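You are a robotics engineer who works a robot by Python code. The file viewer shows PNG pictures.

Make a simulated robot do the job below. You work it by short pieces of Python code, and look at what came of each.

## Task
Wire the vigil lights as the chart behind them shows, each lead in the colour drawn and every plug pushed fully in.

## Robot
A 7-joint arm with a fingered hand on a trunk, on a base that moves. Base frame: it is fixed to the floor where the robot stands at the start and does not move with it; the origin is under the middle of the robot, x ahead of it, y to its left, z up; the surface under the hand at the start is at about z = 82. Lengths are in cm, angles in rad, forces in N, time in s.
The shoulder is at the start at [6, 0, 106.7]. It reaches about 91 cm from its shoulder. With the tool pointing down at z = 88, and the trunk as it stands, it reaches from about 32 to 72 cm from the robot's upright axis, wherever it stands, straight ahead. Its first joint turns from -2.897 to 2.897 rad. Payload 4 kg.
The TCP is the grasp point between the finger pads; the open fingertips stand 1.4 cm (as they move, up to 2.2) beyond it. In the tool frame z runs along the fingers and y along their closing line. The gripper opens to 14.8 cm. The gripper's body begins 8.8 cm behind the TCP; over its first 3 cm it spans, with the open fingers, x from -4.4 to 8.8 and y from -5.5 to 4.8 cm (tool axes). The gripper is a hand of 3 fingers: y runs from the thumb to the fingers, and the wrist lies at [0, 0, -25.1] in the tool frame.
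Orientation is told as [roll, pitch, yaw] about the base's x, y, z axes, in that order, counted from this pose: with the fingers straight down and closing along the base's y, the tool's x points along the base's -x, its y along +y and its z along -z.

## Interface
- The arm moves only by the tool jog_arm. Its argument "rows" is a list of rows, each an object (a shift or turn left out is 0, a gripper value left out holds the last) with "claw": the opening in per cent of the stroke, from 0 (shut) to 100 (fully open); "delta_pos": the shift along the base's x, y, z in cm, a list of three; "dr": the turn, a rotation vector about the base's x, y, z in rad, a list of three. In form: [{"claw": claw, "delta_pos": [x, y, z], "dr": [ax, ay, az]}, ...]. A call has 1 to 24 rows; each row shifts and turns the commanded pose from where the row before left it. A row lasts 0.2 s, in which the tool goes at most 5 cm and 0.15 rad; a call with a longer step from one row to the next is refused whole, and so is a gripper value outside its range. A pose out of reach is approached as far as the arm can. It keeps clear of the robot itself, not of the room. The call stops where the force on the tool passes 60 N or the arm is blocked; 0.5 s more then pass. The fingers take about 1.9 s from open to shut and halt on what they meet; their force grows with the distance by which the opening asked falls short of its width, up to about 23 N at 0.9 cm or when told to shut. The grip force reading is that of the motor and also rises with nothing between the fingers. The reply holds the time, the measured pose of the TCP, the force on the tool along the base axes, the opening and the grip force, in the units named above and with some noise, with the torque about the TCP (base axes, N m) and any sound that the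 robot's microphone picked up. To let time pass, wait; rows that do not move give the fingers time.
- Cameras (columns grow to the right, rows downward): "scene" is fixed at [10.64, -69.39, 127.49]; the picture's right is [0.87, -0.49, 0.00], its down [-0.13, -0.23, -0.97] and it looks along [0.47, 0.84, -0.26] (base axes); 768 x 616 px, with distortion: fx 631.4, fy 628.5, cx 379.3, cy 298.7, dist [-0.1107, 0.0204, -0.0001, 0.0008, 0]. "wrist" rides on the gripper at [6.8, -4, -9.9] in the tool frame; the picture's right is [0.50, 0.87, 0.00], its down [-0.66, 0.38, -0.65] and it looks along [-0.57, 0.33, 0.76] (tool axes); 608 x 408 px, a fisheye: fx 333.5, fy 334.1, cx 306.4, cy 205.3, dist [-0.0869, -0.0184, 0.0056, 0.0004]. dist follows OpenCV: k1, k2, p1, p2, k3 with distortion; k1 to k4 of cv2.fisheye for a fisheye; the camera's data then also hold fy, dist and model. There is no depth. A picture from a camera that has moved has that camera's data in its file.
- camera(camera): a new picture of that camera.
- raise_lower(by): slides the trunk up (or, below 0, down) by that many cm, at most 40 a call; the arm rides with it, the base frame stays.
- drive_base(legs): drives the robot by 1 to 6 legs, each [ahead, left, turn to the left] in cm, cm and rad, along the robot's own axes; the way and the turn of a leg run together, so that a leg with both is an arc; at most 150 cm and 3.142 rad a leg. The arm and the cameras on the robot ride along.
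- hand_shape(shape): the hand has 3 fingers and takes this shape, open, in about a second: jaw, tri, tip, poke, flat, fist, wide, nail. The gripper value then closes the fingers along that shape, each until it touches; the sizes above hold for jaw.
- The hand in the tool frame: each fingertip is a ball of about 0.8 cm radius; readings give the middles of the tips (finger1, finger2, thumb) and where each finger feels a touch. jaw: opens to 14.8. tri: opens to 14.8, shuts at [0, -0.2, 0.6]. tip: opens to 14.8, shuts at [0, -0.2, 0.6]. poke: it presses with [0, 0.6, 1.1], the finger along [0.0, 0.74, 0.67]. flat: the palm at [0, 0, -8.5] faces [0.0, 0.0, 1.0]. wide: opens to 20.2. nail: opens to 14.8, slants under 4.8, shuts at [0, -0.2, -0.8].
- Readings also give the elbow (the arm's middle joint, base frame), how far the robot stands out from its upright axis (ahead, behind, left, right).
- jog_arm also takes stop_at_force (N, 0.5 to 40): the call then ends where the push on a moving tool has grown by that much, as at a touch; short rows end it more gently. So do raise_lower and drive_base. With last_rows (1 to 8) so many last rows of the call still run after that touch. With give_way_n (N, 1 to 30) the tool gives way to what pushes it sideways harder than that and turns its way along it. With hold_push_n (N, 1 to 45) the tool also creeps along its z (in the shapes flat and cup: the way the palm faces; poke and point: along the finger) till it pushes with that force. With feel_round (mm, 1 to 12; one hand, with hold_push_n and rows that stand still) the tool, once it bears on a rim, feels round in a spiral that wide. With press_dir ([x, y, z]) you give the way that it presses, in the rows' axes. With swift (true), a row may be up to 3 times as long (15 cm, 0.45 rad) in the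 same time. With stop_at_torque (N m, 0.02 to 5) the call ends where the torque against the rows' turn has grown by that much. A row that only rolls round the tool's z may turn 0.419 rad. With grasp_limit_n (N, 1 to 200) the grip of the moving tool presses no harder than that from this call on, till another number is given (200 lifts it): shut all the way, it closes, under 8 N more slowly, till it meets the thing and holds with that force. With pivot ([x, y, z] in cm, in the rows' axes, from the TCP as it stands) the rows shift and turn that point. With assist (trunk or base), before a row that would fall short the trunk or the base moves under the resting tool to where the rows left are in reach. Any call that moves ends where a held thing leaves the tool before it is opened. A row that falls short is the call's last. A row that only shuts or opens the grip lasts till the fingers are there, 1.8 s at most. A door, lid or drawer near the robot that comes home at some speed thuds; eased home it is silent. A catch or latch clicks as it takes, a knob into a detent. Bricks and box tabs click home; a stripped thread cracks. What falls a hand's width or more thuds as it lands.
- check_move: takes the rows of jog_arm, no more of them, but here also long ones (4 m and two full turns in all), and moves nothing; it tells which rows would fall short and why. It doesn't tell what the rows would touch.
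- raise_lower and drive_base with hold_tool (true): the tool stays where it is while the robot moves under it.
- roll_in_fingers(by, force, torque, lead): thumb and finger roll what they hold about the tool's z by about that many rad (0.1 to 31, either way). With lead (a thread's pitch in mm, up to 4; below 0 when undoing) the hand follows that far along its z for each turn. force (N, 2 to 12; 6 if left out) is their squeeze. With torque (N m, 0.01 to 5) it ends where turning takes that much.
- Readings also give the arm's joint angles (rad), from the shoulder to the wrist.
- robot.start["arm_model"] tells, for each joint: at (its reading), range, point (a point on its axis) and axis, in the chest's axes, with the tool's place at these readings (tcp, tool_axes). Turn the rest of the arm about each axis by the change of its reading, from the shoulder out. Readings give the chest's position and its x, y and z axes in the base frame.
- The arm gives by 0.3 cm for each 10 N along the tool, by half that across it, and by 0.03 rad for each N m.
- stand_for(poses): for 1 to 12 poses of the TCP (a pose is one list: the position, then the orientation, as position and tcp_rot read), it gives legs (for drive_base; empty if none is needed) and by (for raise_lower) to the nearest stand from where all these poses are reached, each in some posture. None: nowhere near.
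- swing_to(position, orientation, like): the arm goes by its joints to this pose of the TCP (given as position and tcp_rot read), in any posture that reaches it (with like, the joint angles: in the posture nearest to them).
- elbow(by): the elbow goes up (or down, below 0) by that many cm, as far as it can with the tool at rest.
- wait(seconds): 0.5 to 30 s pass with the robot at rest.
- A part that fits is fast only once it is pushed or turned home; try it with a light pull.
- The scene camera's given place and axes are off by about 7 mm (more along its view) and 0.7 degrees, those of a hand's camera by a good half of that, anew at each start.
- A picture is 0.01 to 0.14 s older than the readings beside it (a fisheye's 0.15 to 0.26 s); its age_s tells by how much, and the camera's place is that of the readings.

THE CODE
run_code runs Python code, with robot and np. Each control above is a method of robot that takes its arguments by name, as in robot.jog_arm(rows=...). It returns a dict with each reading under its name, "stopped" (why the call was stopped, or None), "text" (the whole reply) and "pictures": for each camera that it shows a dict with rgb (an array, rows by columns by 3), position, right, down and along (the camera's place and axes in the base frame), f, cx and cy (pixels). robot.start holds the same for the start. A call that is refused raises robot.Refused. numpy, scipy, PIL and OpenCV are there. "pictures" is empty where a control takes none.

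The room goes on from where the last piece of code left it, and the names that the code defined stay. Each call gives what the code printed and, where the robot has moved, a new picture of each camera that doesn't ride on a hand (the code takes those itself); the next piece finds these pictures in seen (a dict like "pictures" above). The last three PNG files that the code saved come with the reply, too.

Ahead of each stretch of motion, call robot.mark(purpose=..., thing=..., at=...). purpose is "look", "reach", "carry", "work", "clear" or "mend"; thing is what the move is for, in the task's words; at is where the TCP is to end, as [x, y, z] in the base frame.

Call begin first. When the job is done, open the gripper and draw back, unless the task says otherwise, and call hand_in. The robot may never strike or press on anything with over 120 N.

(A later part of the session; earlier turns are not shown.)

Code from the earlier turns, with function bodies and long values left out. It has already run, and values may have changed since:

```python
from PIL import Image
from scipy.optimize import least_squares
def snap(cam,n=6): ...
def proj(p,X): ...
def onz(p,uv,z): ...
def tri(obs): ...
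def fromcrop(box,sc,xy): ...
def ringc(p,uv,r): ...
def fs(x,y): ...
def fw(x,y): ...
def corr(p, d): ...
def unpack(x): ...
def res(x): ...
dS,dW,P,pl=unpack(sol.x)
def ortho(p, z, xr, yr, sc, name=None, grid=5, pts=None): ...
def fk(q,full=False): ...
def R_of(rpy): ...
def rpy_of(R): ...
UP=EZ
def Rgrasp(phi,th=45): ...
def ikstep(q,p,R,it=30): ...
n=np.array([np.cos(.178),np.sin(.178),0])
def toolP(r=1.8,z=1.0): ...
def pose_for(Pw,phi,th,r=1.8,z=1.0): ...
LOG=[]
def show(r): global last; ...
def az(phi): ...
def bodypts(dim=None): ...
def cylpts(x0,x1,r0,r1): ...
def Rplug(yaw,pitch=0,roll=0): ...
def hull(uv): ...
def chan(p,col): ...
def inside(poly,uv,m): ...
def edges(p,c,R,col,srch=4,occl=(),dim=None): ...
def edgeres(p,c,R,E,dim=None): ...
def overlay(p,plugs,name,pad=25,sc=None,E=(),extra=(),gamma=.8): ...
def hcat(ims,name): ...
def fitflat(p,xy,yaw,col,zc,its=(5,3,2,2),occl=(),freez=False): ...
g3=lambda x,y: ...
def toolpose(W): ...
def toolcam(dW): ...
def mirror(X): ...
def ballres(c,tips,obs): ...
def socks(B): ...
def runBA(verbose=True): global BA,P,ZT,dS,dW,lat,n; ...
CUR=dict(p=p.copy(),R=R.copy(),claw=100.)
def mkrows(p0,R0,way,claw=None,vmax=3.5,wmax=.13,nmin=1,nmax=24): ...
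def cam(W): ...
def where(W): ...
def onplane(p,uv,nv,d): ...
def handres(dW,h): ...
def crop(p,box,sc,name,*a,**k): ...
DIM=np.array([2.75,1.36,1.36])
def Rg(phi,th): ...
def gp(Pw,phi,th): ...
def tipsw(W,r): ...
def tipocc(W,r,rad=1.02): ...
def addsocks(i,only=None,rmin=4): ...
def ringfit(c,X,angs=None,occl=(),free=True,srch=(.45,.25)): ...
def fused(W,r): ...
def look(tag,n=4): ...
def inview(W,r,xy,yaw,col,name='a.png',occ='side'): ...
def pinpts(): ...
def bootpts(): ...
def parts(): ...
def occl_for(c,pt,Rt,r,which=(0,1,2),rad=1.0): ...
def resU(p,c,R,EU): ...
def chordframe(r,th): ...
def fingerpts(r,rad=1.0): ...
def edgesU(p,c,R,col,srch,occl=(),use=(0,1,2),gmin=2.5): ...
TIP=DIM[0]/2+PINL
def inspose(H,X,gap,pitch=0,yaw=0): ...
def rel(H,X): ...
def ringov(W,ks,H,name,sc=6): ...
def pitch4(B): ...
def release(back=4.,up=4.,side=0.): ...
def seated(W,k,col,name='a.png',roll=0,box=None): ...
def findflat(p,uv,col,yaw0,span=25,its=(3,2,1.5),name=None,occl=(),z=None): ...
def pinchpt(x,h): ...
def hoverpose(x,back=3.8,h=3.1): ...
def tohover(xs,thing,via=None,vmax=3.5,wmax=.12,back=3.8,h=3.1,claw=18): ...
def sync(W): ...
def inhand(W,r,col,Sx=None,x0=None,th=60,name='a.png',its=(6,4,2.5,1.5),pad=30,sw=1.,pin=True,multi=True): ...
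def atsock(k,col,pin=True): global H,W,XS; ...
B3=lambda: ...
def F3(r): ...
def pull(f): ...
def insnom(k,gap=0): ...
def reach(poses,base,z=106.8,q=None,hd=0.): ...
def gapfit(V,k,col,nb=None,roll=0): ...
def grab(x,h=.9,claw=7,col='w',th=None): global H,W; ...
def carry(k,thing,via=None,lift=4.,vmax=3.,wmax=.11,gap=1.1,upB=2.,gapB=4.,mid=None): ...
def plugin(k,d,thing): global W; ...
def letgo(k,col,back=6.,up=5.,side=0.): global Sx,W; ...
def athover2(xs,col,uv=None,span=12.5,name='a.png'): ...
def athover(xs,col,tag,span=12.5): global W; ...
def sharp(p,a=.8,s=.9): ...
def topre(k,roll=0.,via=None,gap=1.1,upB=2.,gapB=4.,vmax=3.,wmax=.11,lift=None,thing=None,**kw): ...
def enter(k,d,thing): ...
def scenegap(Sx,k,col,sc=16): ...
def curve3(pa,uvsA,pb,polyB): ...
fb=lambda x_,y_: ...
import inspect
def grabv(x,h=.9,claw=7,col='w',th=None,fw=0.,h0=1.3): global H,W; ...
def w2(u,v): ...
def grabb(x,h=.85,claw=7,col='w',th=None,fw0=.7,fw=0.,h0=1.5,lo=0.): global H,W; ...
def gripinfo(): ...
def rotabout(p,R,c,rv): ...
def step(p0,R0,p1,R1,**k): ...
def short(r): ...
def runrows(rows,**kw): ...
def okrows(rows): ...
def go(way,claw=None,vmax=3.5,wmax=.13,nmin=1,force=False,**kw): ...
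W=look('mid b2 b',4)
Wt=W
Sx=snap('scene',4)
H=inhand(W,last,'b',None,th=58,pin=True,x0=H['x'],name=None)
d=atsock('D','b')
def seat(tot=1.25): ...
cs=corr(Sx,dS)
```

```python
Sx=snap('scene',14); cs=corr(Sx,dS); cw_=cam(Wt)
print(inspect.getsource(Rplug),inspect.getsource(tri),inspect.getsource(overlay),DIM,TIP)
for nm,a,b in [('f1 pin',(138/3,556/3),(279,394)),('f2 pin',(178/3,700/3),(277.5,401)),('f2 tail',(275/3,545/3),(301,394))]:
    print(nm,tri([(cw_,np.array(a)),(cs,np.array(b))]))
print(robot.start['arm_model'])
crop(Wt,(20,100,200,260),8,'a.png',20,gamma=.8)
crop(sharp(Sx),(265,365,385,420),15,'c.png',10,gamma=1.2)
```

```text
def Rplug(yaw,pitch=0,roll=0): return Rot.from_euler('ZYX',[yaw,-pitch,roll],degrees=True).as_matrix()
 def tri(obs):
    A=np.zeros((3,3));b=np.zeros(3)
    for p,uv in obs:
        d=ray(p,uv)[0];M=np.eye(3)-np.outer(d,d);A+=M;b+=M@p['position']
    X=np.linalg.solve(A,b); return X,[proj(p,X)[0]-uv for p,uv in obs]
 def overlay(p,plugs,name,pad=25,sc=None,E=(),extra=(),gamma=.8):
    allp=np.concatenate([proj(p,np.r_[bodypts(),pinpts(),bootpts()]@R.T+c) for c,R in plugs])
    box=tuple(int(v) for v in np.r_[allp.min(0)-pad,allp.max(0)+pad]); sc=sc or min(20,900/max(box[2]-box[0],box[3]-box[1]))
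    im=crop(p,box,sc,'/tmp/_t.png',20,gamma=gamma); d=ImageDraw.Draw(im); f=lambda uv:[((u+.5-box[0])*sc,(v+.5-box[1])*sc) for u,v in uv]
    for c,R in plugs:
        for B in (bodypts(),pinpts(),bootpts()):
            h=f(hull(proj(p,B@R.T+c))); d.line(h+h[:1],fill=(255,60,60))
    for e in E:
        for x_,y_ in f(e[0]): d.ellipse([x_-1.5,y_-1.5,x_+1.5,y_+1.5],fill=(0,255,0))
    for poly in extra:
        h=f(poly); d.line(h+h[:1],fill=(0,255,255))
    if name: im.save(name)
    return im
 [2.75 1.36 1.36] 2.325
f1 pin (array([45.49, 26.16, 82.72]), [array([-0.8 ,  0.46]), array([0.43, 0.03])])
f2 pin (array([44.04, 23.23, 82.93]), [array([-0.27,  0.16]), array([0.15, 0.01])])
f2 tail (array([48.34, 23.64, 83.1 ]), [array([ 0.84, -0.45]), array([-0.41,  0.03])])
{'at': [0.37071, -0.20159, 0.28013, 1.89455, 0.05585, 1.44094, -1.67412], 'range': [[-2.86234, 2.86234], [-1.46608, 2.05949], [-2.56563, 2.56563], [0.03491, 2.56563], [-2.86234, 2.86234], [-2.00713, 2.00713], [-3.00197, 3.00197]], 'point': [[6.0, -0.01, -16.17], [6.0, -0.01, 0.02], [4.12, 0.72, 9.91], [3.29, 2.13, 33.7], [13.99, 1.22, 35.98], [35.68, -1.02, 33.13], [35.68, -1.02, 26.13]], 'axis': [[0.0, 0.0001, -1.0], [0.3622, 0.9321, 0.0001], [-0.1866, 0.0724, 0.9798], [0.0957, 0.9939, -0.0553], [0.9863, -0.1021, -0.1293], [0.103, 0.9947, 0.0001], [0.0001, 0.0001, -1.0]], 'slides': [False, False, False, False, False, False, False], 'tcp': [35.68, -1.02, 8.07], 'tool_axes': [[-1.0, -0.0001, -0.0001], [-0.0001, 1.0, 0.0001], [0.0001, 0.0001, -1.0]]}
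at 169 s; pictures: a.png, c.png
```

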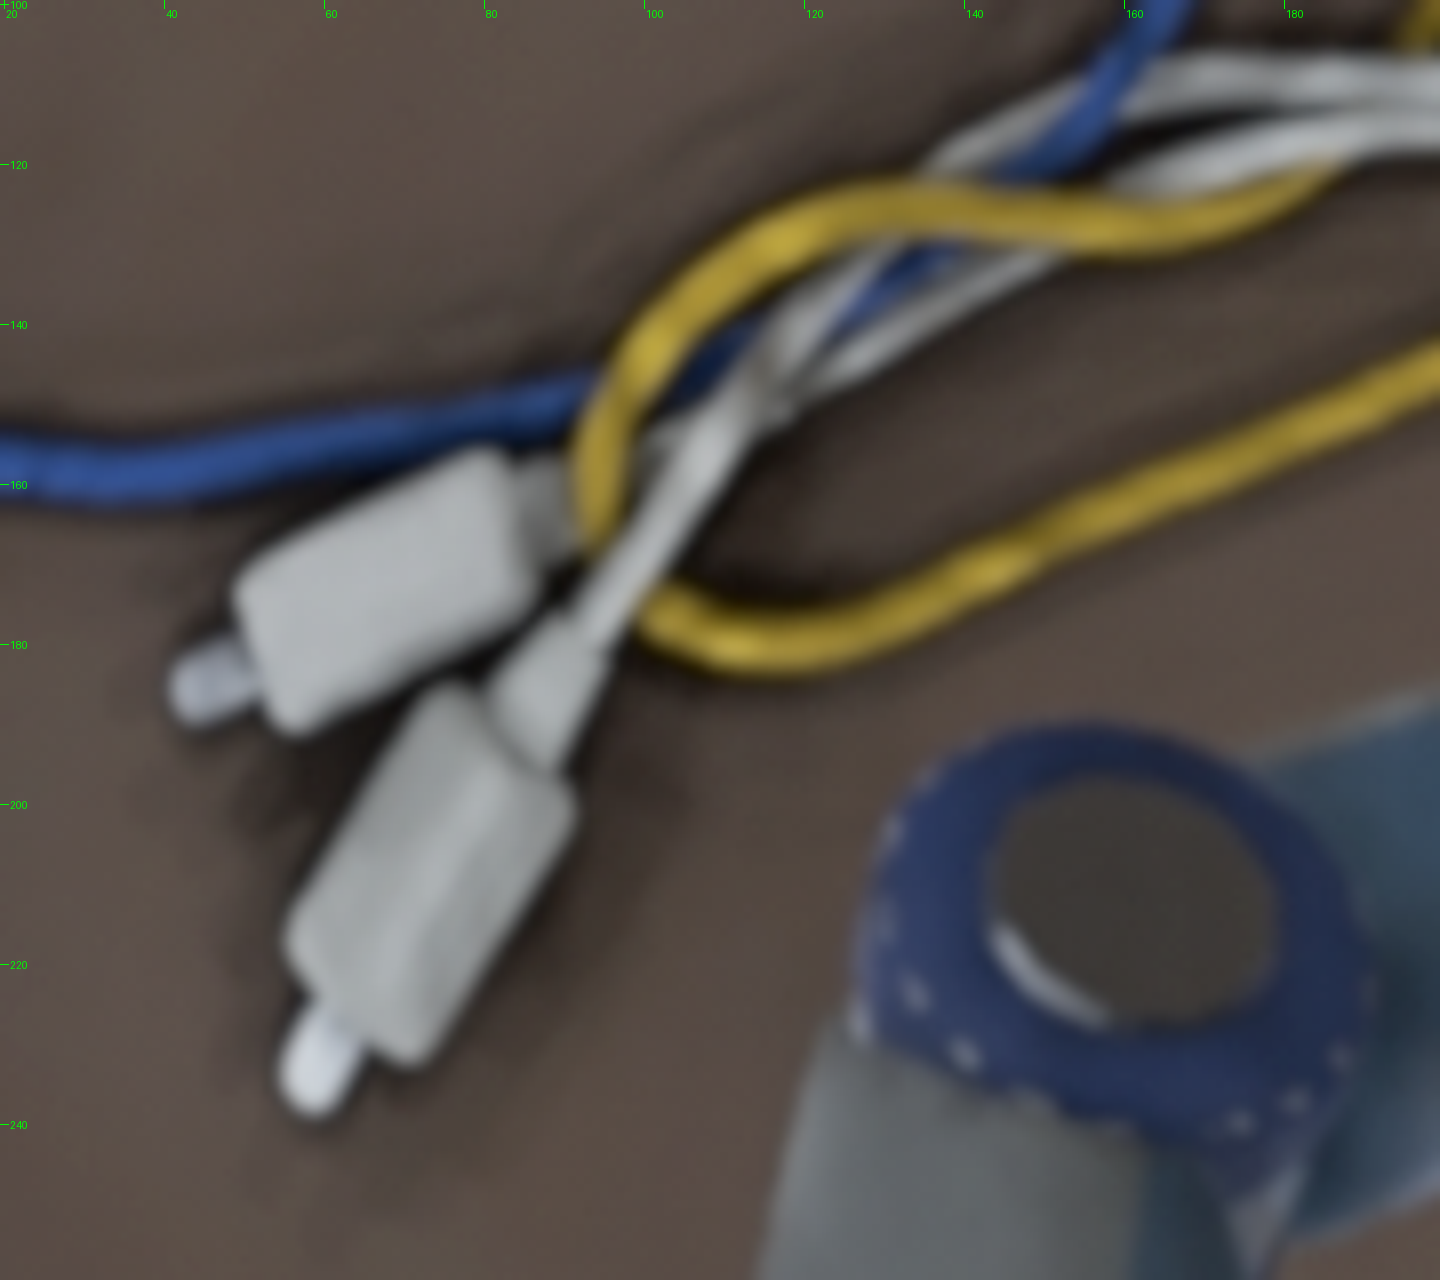

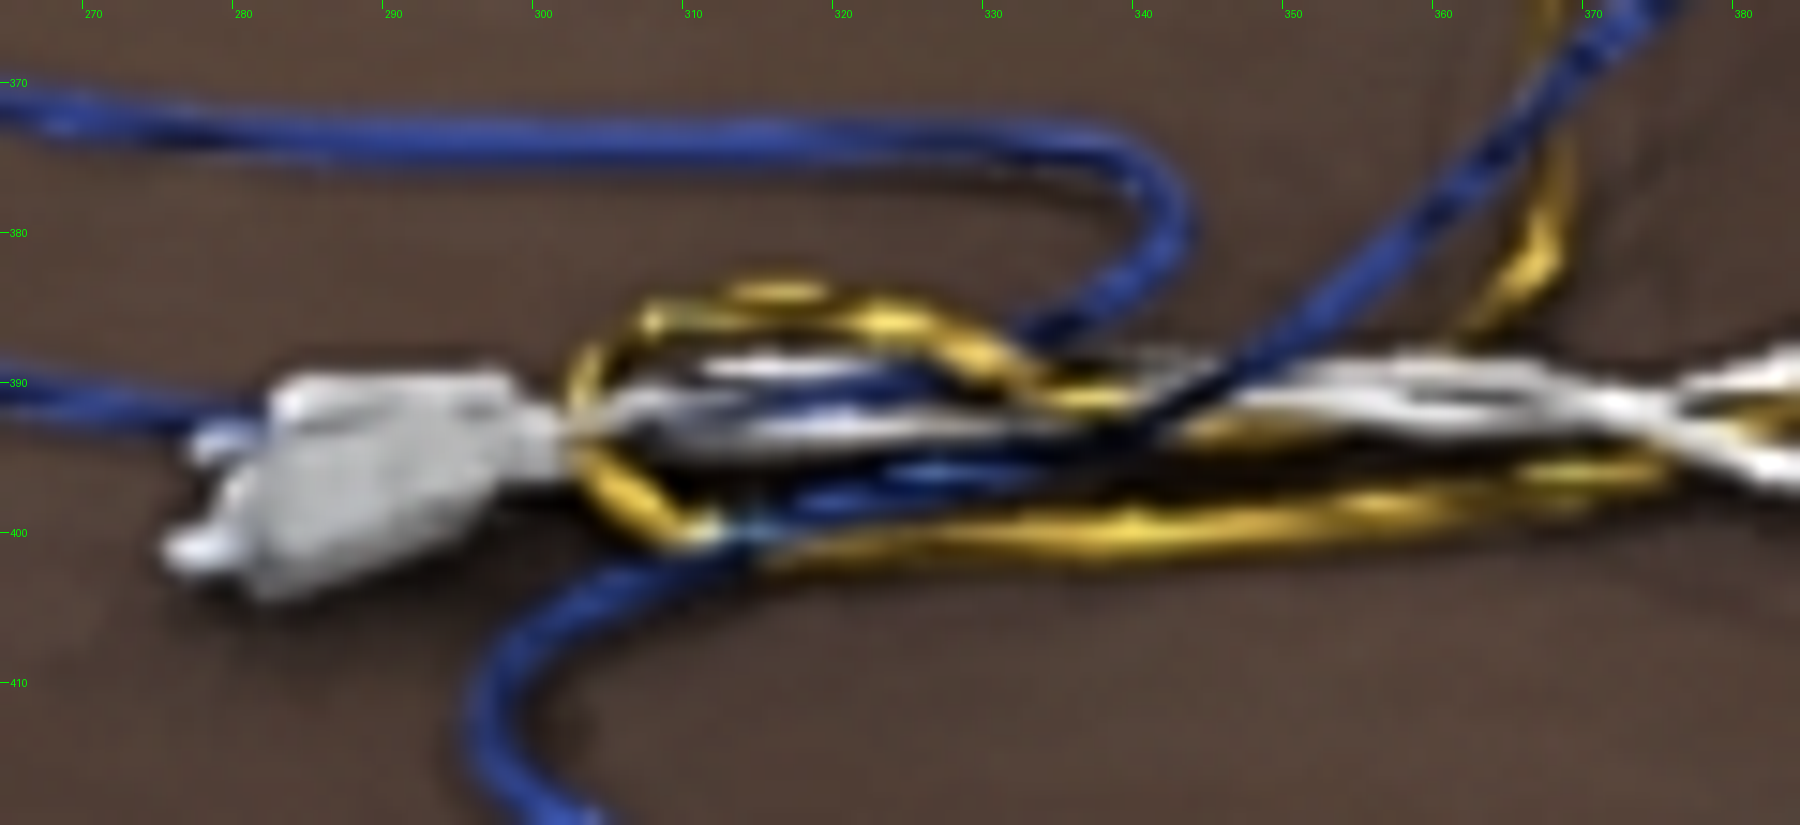

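```python
def fit6(cams,x0,col,its=(3,2,1.5,1.5),occls=None,name=None,ontable=False):
    x=np.array(x0,float); x00=x.copy(); occls=occls or [()]*len(cams)
    for s in its:
        EU=[edgesU(c,x[:3],Rplug(*x[3:]),col,s*(1 if c['model']=='fisheye' else .5),oc,use=(0,1,2)) for c,oc in zip(cams,occls)]
        def f(y):
            R=Rplug(*y[3:]); o=[resU(c,y[:3],R,E)*(1 if c['model']=='fisheye' else 1.5) for c,E in zip(cams,EU)]
            low=(bodypts()@R.T+y[:3])[:,2].min()-ZT
            return np.concatenate(o+[[(y[4]-x00[4])/5,(y[5]-x00[5])/20,low/(.03 if ontable else .3)]])
        so=least_squares(f,x,loss='soft_l1',f_scale=.5); x=so.x
    print('fit6',x-[0,0,ZT,0,0,0],'score %.0f/%d'%(np.sum(np.exp(-(so.fun/.6)**2)),len(so.fun)))
    ims=[overlay(c,[(x[:3],Rplug(*x[3:]))],None,pad=14,sc=8 if c['model']=='fisheye' else 12,E=[(Q,N) for _,Q,N in E]) for c,E in zip(cams,EU)]
    if name: hcat(ims,name)
    return x,ims
for ro in (-30,30):
    xf2,ims=fit6([cw_,cs],[46,23.4,ZT+1.0,185,-3,ro],'w',ontable=True,name='a.png' if ro<0 else 'b.png')
xf1,ims=fit6([cw_],[47.3,25.2,ZT+.7,152,0,0],'w',ontable=True)
for th in (58,52,48,45,40):
    F=fingerpts(LOG[-2]); R=Rg(0,th); m,Rc=chordframe(LOG[-2],th)
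    print(th,[ (np.round(((F[j]-m)@R.T)[:,0].max(),2),np.round(((F[j]-m)@R.T)[np.argmax(((F[j]-m)@R.T)[:,0]),2],1)) for j in range(3)])
for th in (52,48,45):
  for ph in (185,175,165):
    way=[gp([60,22,98],60,th),gp([50,22,96],130,th),gp([45,23.3,86.5],ph,th),gp([44.4,23.3,83],ph,th),gp([46.6,23.4,83],ph,th)]
    rows=mkrows(CUR['p'],CUR['R'],way,vmax=4,wmax=.16); print(th,ph,len(rows),robot.check_move(rows=rows[:24] if len(rows)<=24 else rows[:24])['text'][:260])
```

```text
fit6 [ 46.    23.47   0.97 187.11  -1.89 -47.69] score 117/170
fit6 [ 46.    23.48   0.97 185.92  -2.89  41.95] score 133/173
fit6 [ 47.32  25.4    0.75 156.46  -0.45   8.03] score 80/92
58 [(np.float64(1.32), np.float64(1.8)), (np.float64(1.2), np.float64(3.1)), (np.float64(-0.45), np.float64(6.5))]
52 [(np.float64(1.54), np.float64(3.3)), (np.float64(1.54), np.float64(3.3)), (np.float64(0.26), np.float64(6.9))]
48 [(np.float64(1.77), np.float64(3.2)), (np.float64(1.77), np.float64(3.2)), (np.float64(0.74), np.float64(6.9))]
45 [(np.float64(1.94), np.float64(3.1)), (np.float64(1.94), np.float64(3.1)), (np.float64(1.1), np.float64(6.8))]
40 [(np.float64(2.2), np.float64(2.9)), (np.float64(2.2), np.float64(2.9)), (np.float64(1.69), np.float64(6.7))]
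52 185 22 every row is in reach
fingertips at the last pose, as now bent (base frame): [[44.8, 23.1, 85.5], [46.6, 25.2, 83.0], [46.9, 21.5, 83.0]]
52 175 21 every row is in reach
fingertips at the last pose, as now bent (base frame): [[44.8, 23.5, 85.5], [47.0, 25.1, 83.0], [46.6, 21.5, 83.1]]
52 165 20 every row is in reach
fingertips at the last pose, as now bent (base frame): [[44.9, 23.8, 85.5], [47.2, 25.0, 83.0], [46.2, 21.5, 83.1]]
48 185 22 every row is in reach
fingertips at the last pose, as now bent (base frame): [[44.7, 23.1, 85.3], [46.6, 25.2, 82.9], [46.9, 21.6, 83.0]]
48 175 21 every row is in reach
fingertips at the last pose, as now bent (base frame): [[44.7, 23.5, 85.4], [47.0, 25.2, 83.0], [46.6, 21.5, 83.1]]
48 165 20 every row is in reach
fingertips at the last pose, as now bent (base frame): [[44.7, 23.8, 85.4], [47.3, 25.1, 83.0], [46.3, 21.6, 83.0]]
45 185 22 every row is in reach
fingertips at the last pose, as now bent (base frame): [[44.6, 23.1, 85.2], [46.7, 25.2, 83.0], [46.9, 21.6, 83.0]]
45 175 21 every row is in reach
fingertips at the last pose, as now bent (base frame): [[44.5, 23.5, 85.2], [47.0, 25.1, 82.9], [46.6, 21.5, 83.0]]
45 165 20 every row is in reach
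fingertips at the last pose, as now bent (base frame): [[44.7, 23.9, 85.2], [47.3, 25.1, 82.9], [46.3, 21.6, 83.0]]
at 169 s; pictures: scene, a.png, b.png
```

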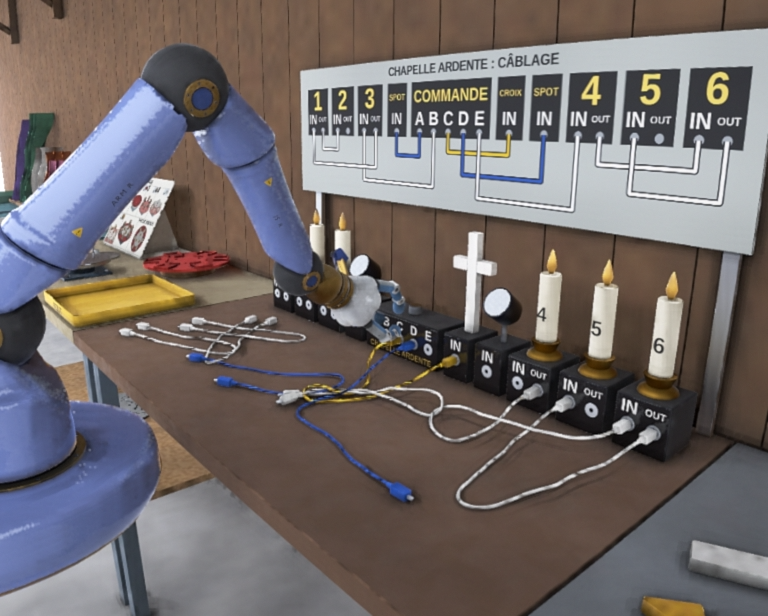

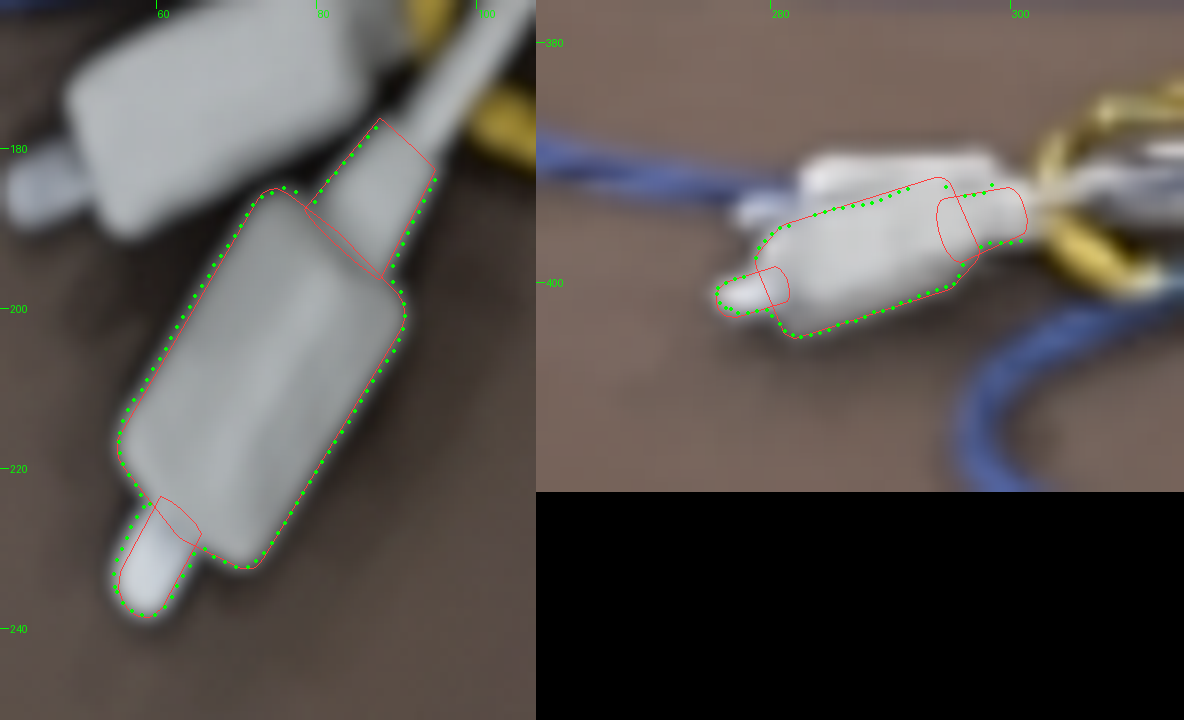

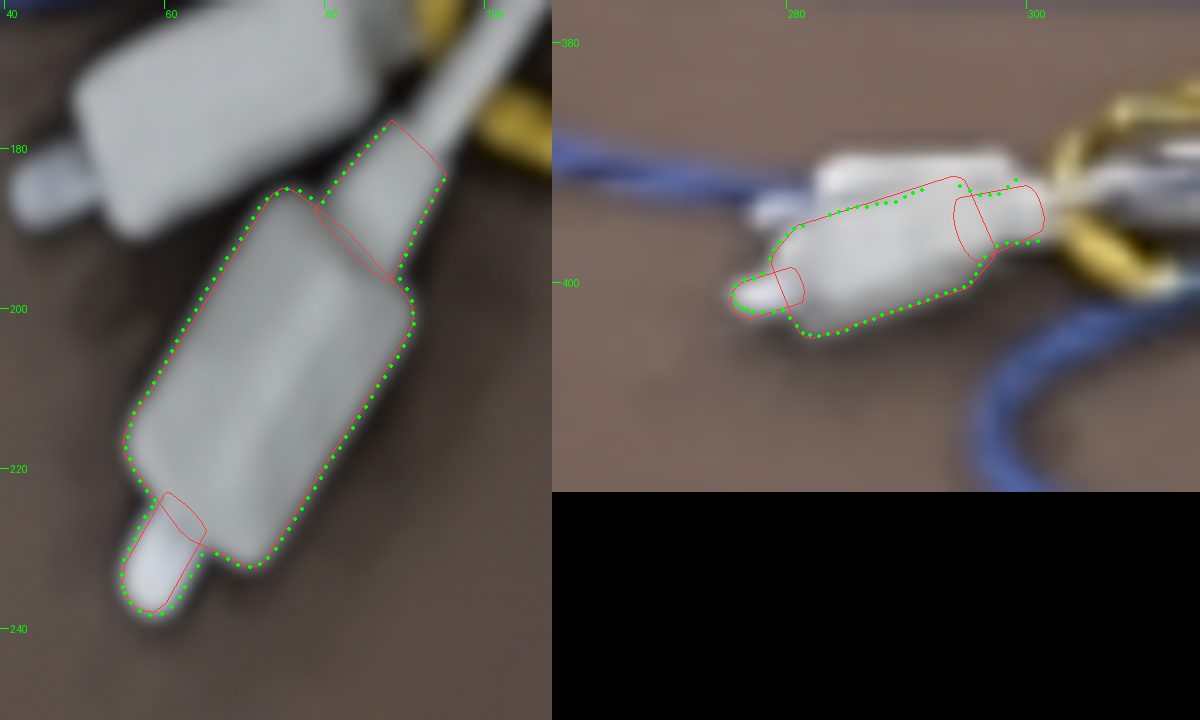

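```python
TH=50; af=az(186); cf=xf2[:3].copy()
robot.mark(purpose='reach',thing='white lead, first plug',at=gp(np.r_[cf[:2],ZT+2.2],186,TH)[0].tolist())
way=[gp([60,22,97],55,TH),gp([52,22,94.5],125,TH),gp(np.r_[cf[:2]-af[:2]*2.6,ZT+7.5],178,TH),gp(np.r_[cf[:2]-af[:2]*2.0,ZT+5.2],186,TH)]
rows=mkrows(CUR['p'],CUR['R'],way+[gp(np.r_[cf[:2],ZT+2.],186,TH),gp([40.1,22.2,ZT+2],186,TH),gp([40.6,22.2,ZT+.9],186,54)],vmax=3.5,wmax=.14)
if okrows(rows):
    r=go(way,claw=2,vmax=3.5,wmax=.14); print(r['elbow'])
    W=look('hov f2'); where(W); c=cam(W); Sx=snap('scene',8); cs=corr(Sx,dS)
    xf2b,ims=fit6([c],xf2,'w',occls=[occl_for(c,*toolpose(W),last)],ontable=True,its=(5,3,2,1.5))
    hcat([ims[0],Image.fromarray(W['rgb']).resize((1216,816),Image.BICUBIC)],'a.png')
```

```text
t 174.4 stop None pos [48.03, 23.49, 88.33] rot [0.538, 0.726, 0.838] F [0.3, -0.9, -0.3] T [0.01, 0.0, -0.02] w 0.29 g 0.0
   tips [[0.8, 0.42, 0.63], [-0.74, 0.47, 0.69], [0.05, -0.95, 0.57]] q [-0.18, 1.241, 0.225, 0.759, -0.028, 2.011, -1.848]
    {"joints allow a turn about the tool's z of": [4.887, -1.222]}
[37.74, 15.7, 114.03]
tool(cam) [48.03 23.5  88.34] minus cmd [ 0.13 -0.19  0.11] minus reading [0.   0.01 0.01] rot err [-0.06  0.15  0.04]
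fit6 [ 45.9   23.43   0.95 188.43  -4.48  32.87] score 48/58
at 174 s; pictures: scene, a.png
```

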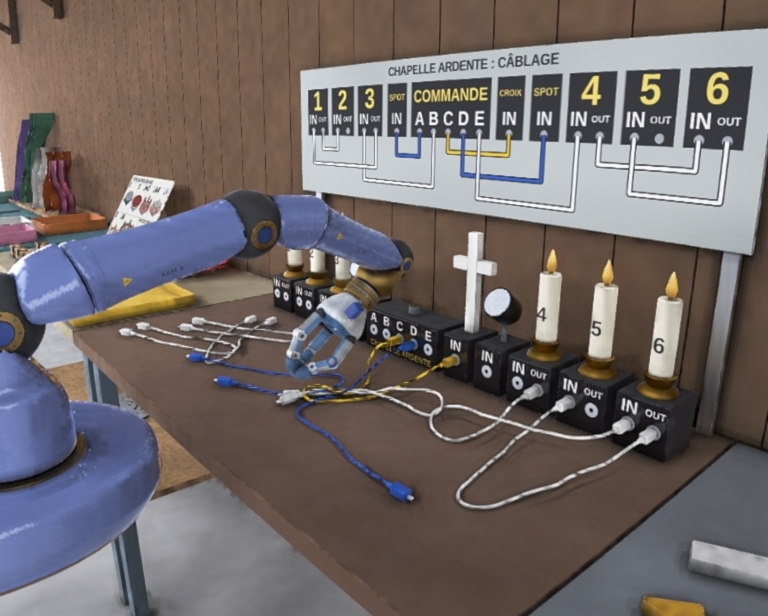

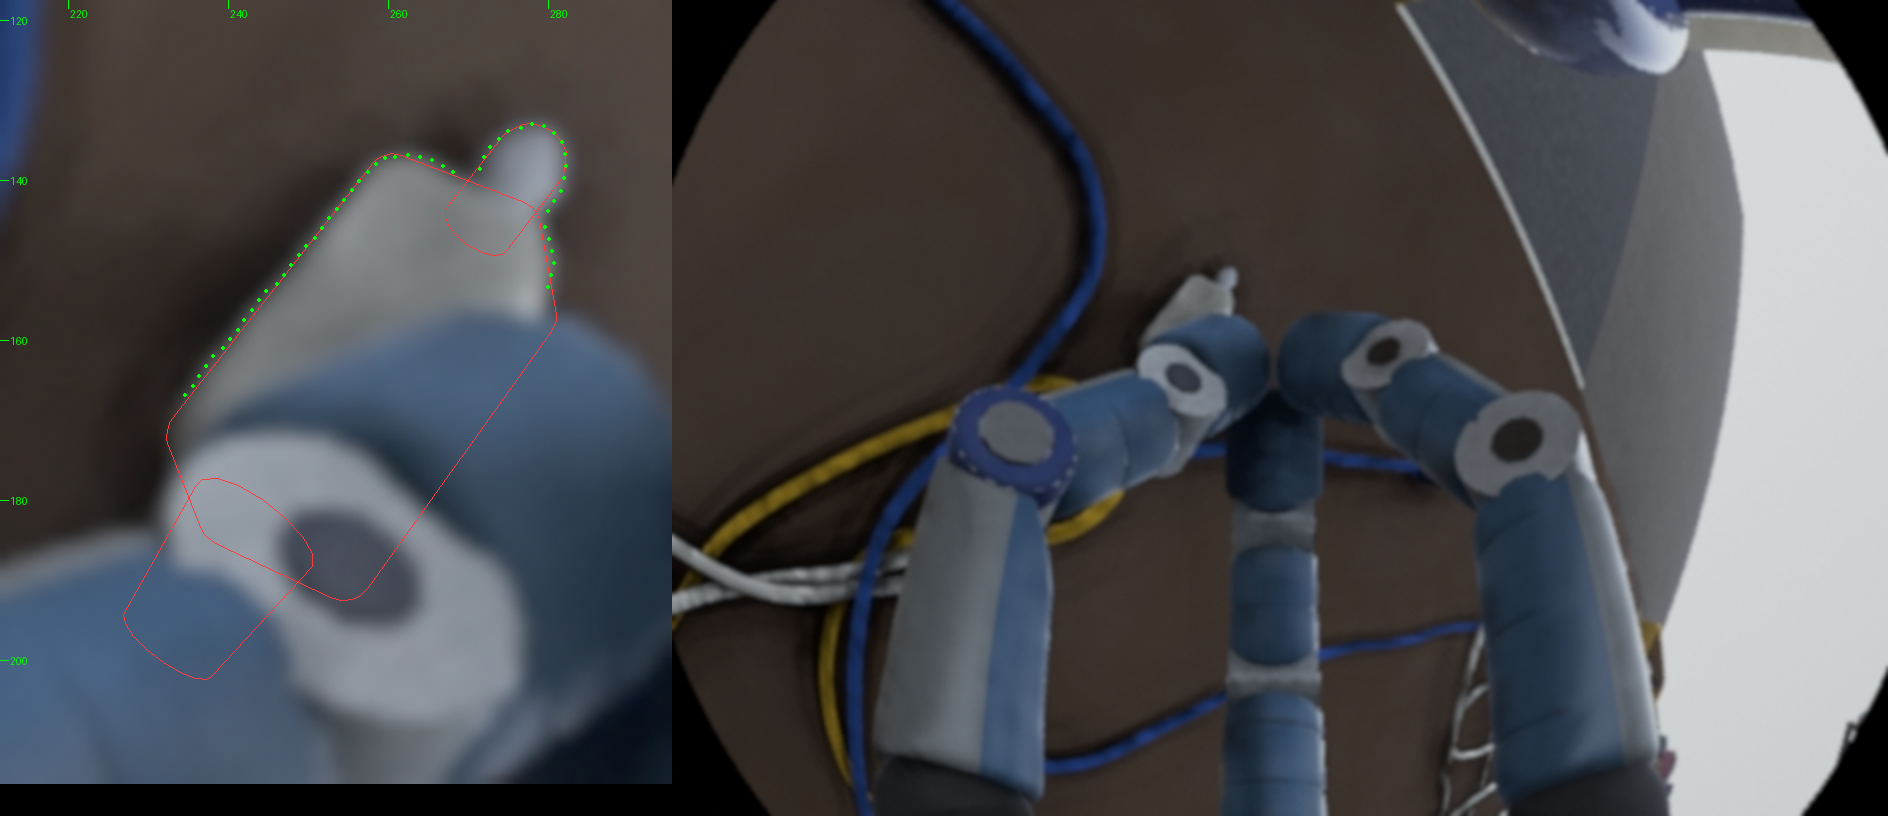

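```python
sync(W); cf=np.array([45.96,23.46,0]); af=az(186.5)
mid=(np.array(last['fingertips'][1])+np.array(last['fingertips'][2]))/2; Rq=Rg(186.5,49)
def cp(Pw): return np.array(Pw)-Rq@mid,Rq
rows=mkrows(CUR['p'],CUR['R'],[cp(cf+UP*(ZT+3.6)),cp(cf+UP*(ZT+2.55))],vmax=1.2,wmax=.05)+[dict(delta_pos=[0,0,-.12]) for _ in range(6)]
if okrows(rows):
    r=runrows(rows,stop_at_force=2.5)
    W=look('press f2'); pt,Rt=where(W); print('chord',pt+Rt@mid-[0,0,ZT])
    Sx=snap('scene',6); crop(sharp(Sx),(255,345,375,420),12,'b.png',10,gamma=.9)
    Image.fromarray(W['rgb']).resize((1216,816),Image.BICUBIC).save('a.png')
```

```text
t 177.3 stop stopped in row 9: the force on the tool changed by as much as was asked; the commanded pose now lies on the row's line, as far along as the tool got pos [46.16, 23.55, 85.09] rot [0.523, 0.709, 0.838] F [0.5, -0.1, 0.7] T [-0.01, 0.02, 0.03] w 0.3 g 0.0
   tips [[0.8, 0.42, 0.63], [-0.74, 0.47, 0.69], [0.05, -0.95, 0.57]] q [-0.169, 1.197, 0.232, 0.951, -0.037, 1.845, -1.852]
    {'touch': [None, [-0.85, 0.06, 1.51], [-0.51, -1.02, 1.25]], "joints allow a turn about the tool's z of": [5.236, -1.571], 'stopped in row 9': "the force on the tool changed by as much as was asked; the commanded pose now lies on the row's line, as far along as the tool got"}
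TEXT ['touch: [-, [-0.85, 0.06, 1.51], [-0.51, -1.02, 1.25]]', "joints allow a turn about the tool's z of: [5.236, -1.571]", "stopped in row 9: the force on the tool changed by as much as was asked; the commanded pose now lies on the row's line, as far along as the tool got"]
tool(cam) [46.09 23.5  85.03] minus cmd [-0.07 -0.05 -0.06] minus reading [-0.07 -0.05 -0.06] rot err [0.01 0.03 0.04]
chord [45.89 23.44  2.31]
at 178 s; pictures: scene, b.png, a.png
```

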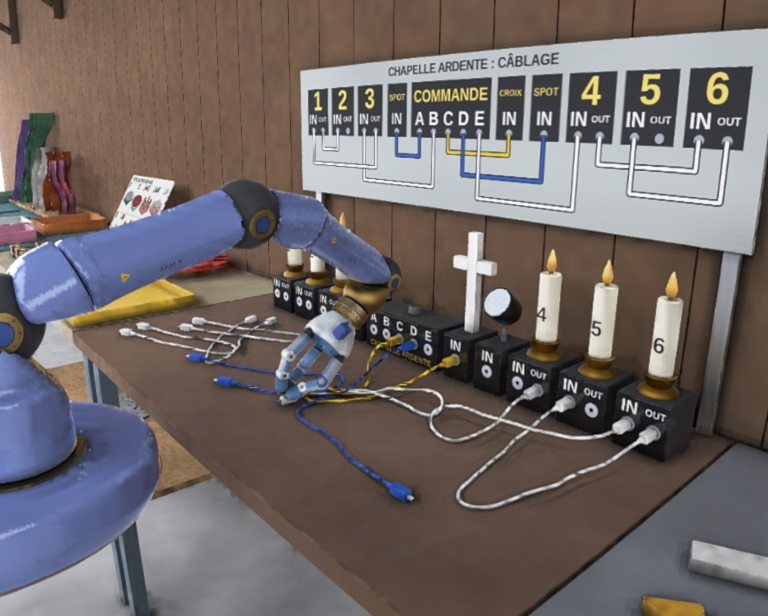

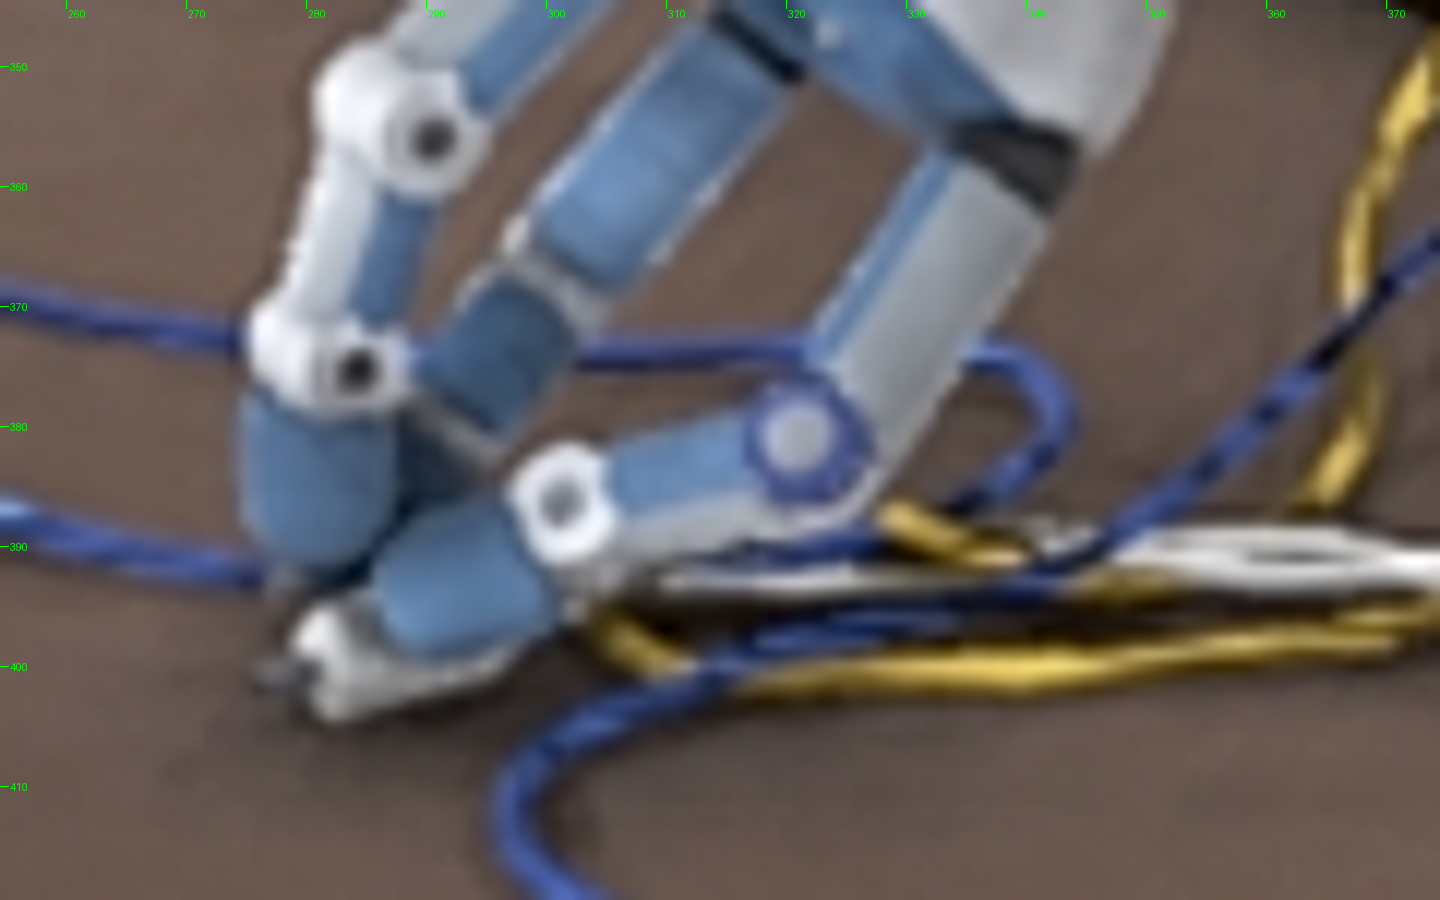

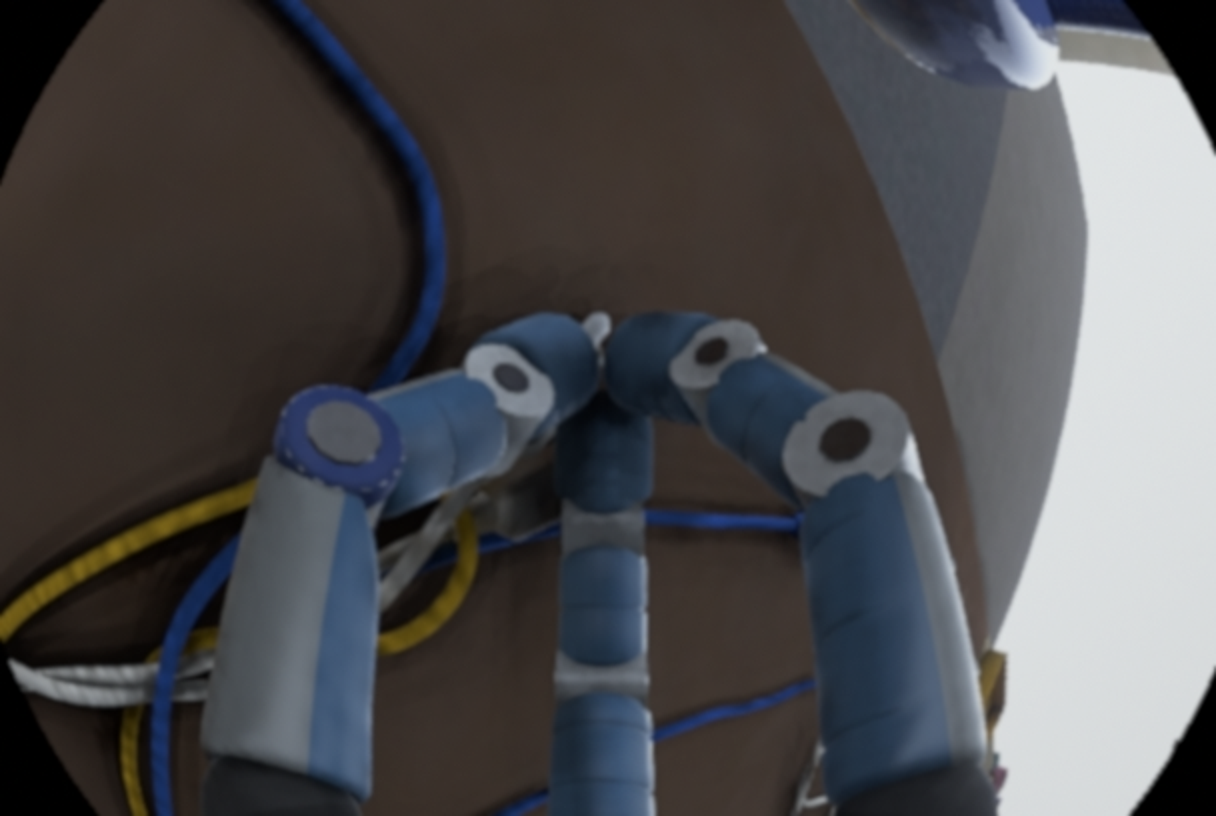

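```python
dv=az(193); robot.mark(purpose='work',thing='white lead, first plug: slide it out of the tangle',at=(CUR['p']+dv*6).tolist())
rows=[dict(),dict()]+[dict(delta_pos=(dv*s).tolist()) for s in (.25,.5,.75,.8,.8,.8,.8,.7,.45,.15)]
r=runrows(rows,hold_push_n=3,press_dir=[0,0,-1])
W=look('drag f2'); pt,Rt=where(W); print('chord',pt+Rt@mid-[0,0,ZT])
Sx=snap('scene',6); crop(sharp(Sx),(225,345,375,430),11,'b.png',10,gamma=.9)
Image.fromarray(W['rgb']).resize((1216,816),Image.BICUBIC).save('a.png')
```

```text
t 180.6 stop None pos [40.23, 22.35, 84.49] rot [0.523, 0.709, 0.838] F [-0.3, 0.4, 0.5] T [-0.03, 0.02, 0.02] w 0.26 g 0.0
   tips [[0.8, 0.42, 0.63], [-0.74, 0.47, 0.69], [0.05, -0.95, 0.57]] q [-0.129, 1.025, 0.246, 1.351, -0.03, 1.621, -1.847]
    {"joints allow a turn about the tool's z of": [5.585, -1.745]}
TEXT ["joints allow a turn about the tool's z of: [5.585, -1.745]"]
tool(cam) [40.21 22.32 84.53] minus cmd [-0.02 -0.03  0.04] minus reading [-0.02 -0.03  0.04] rot err [-0.01 -0.07 -0.12]
chord [40.02 22.26  1.81]
at 181 s; pictures: scene, b.png, a.png
```

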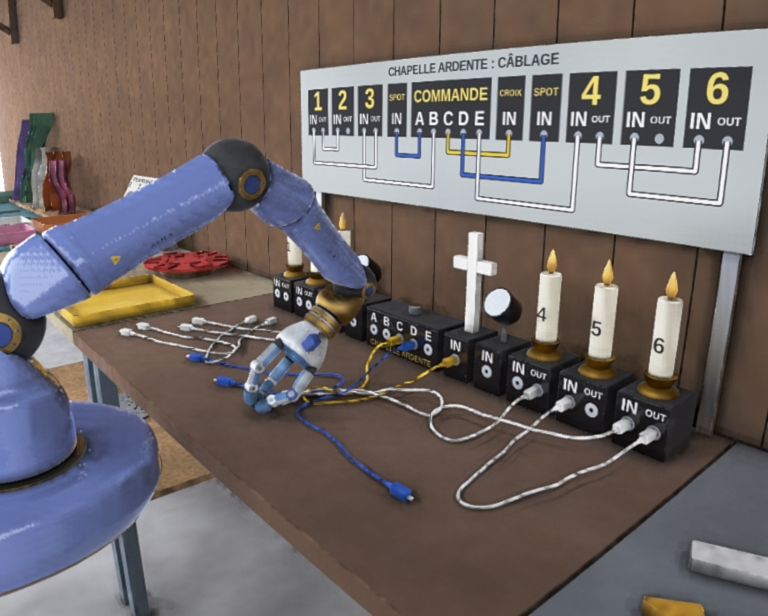

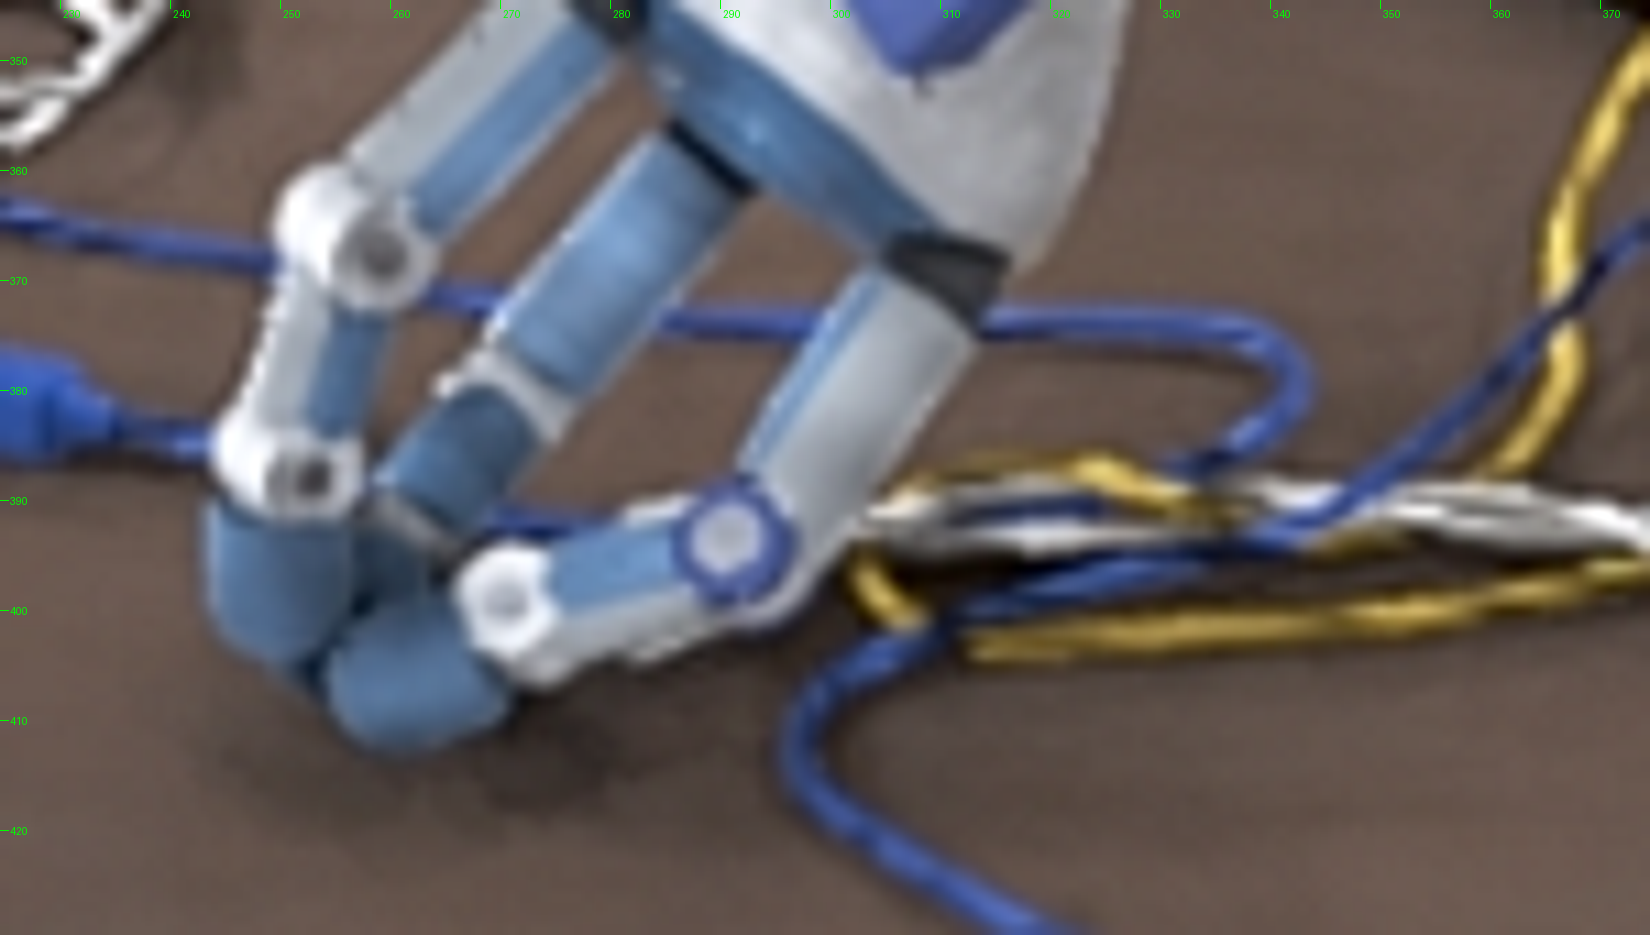

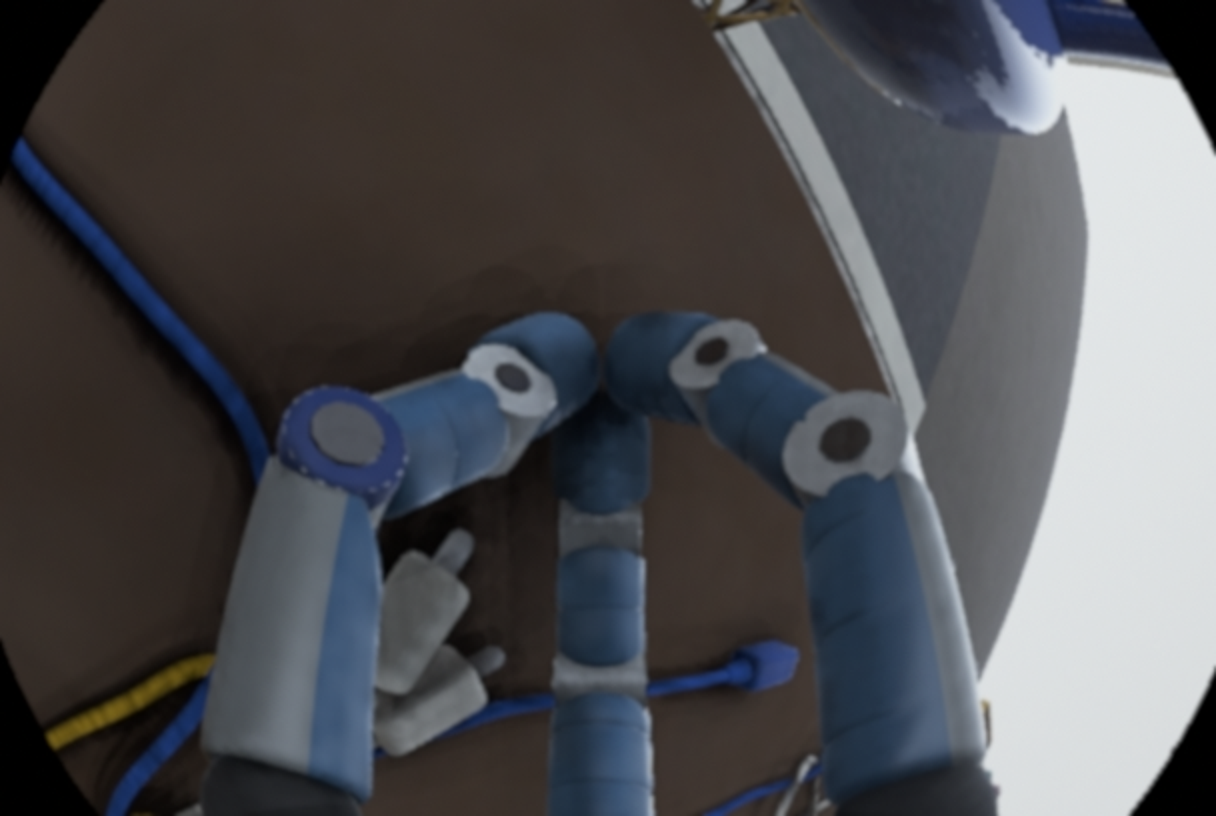

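```python
W=look('drag f2 b',8); c=cam(W); oc=occl_for(c,*toolpose(W),last)
print(onz(c,(230,270),ZT+.9),onz(c,(245,329),ZT+.75))
xf2c,i2=fit6([c],[45.3,23.3,ZT+.97,186,-3,42],'w',occls=[oc],ontable=True,its=(8,5,3,2,1.5))
xf1c,i1=fit6([c],[47.1,25.3,ZT+.75,156,0,8],'w',occls=[oc+[hull(proj(c,bodypts()@Rplug(*xf2c[3:]).T+xf2c[:3]))]],ontable=True,its=(6,4,3,2,1.5))
hcat([i2[0],i1[0]],'a.png'); crop(W,(170,245,290,390),8,'b.png',20,gamma=.6)
```

```text
[[43.61 23.21 82.89]] [[44.95 26.11 82.74]]
fit6 [ 45.68  23.57   0.99 187.4   -5.22  36.61] score 74/121
fit6 [ 46.83  25.45   0.7  161.05   1.12   0.26] score 73/91
at 181 s; pictures: a.png, b.png
```

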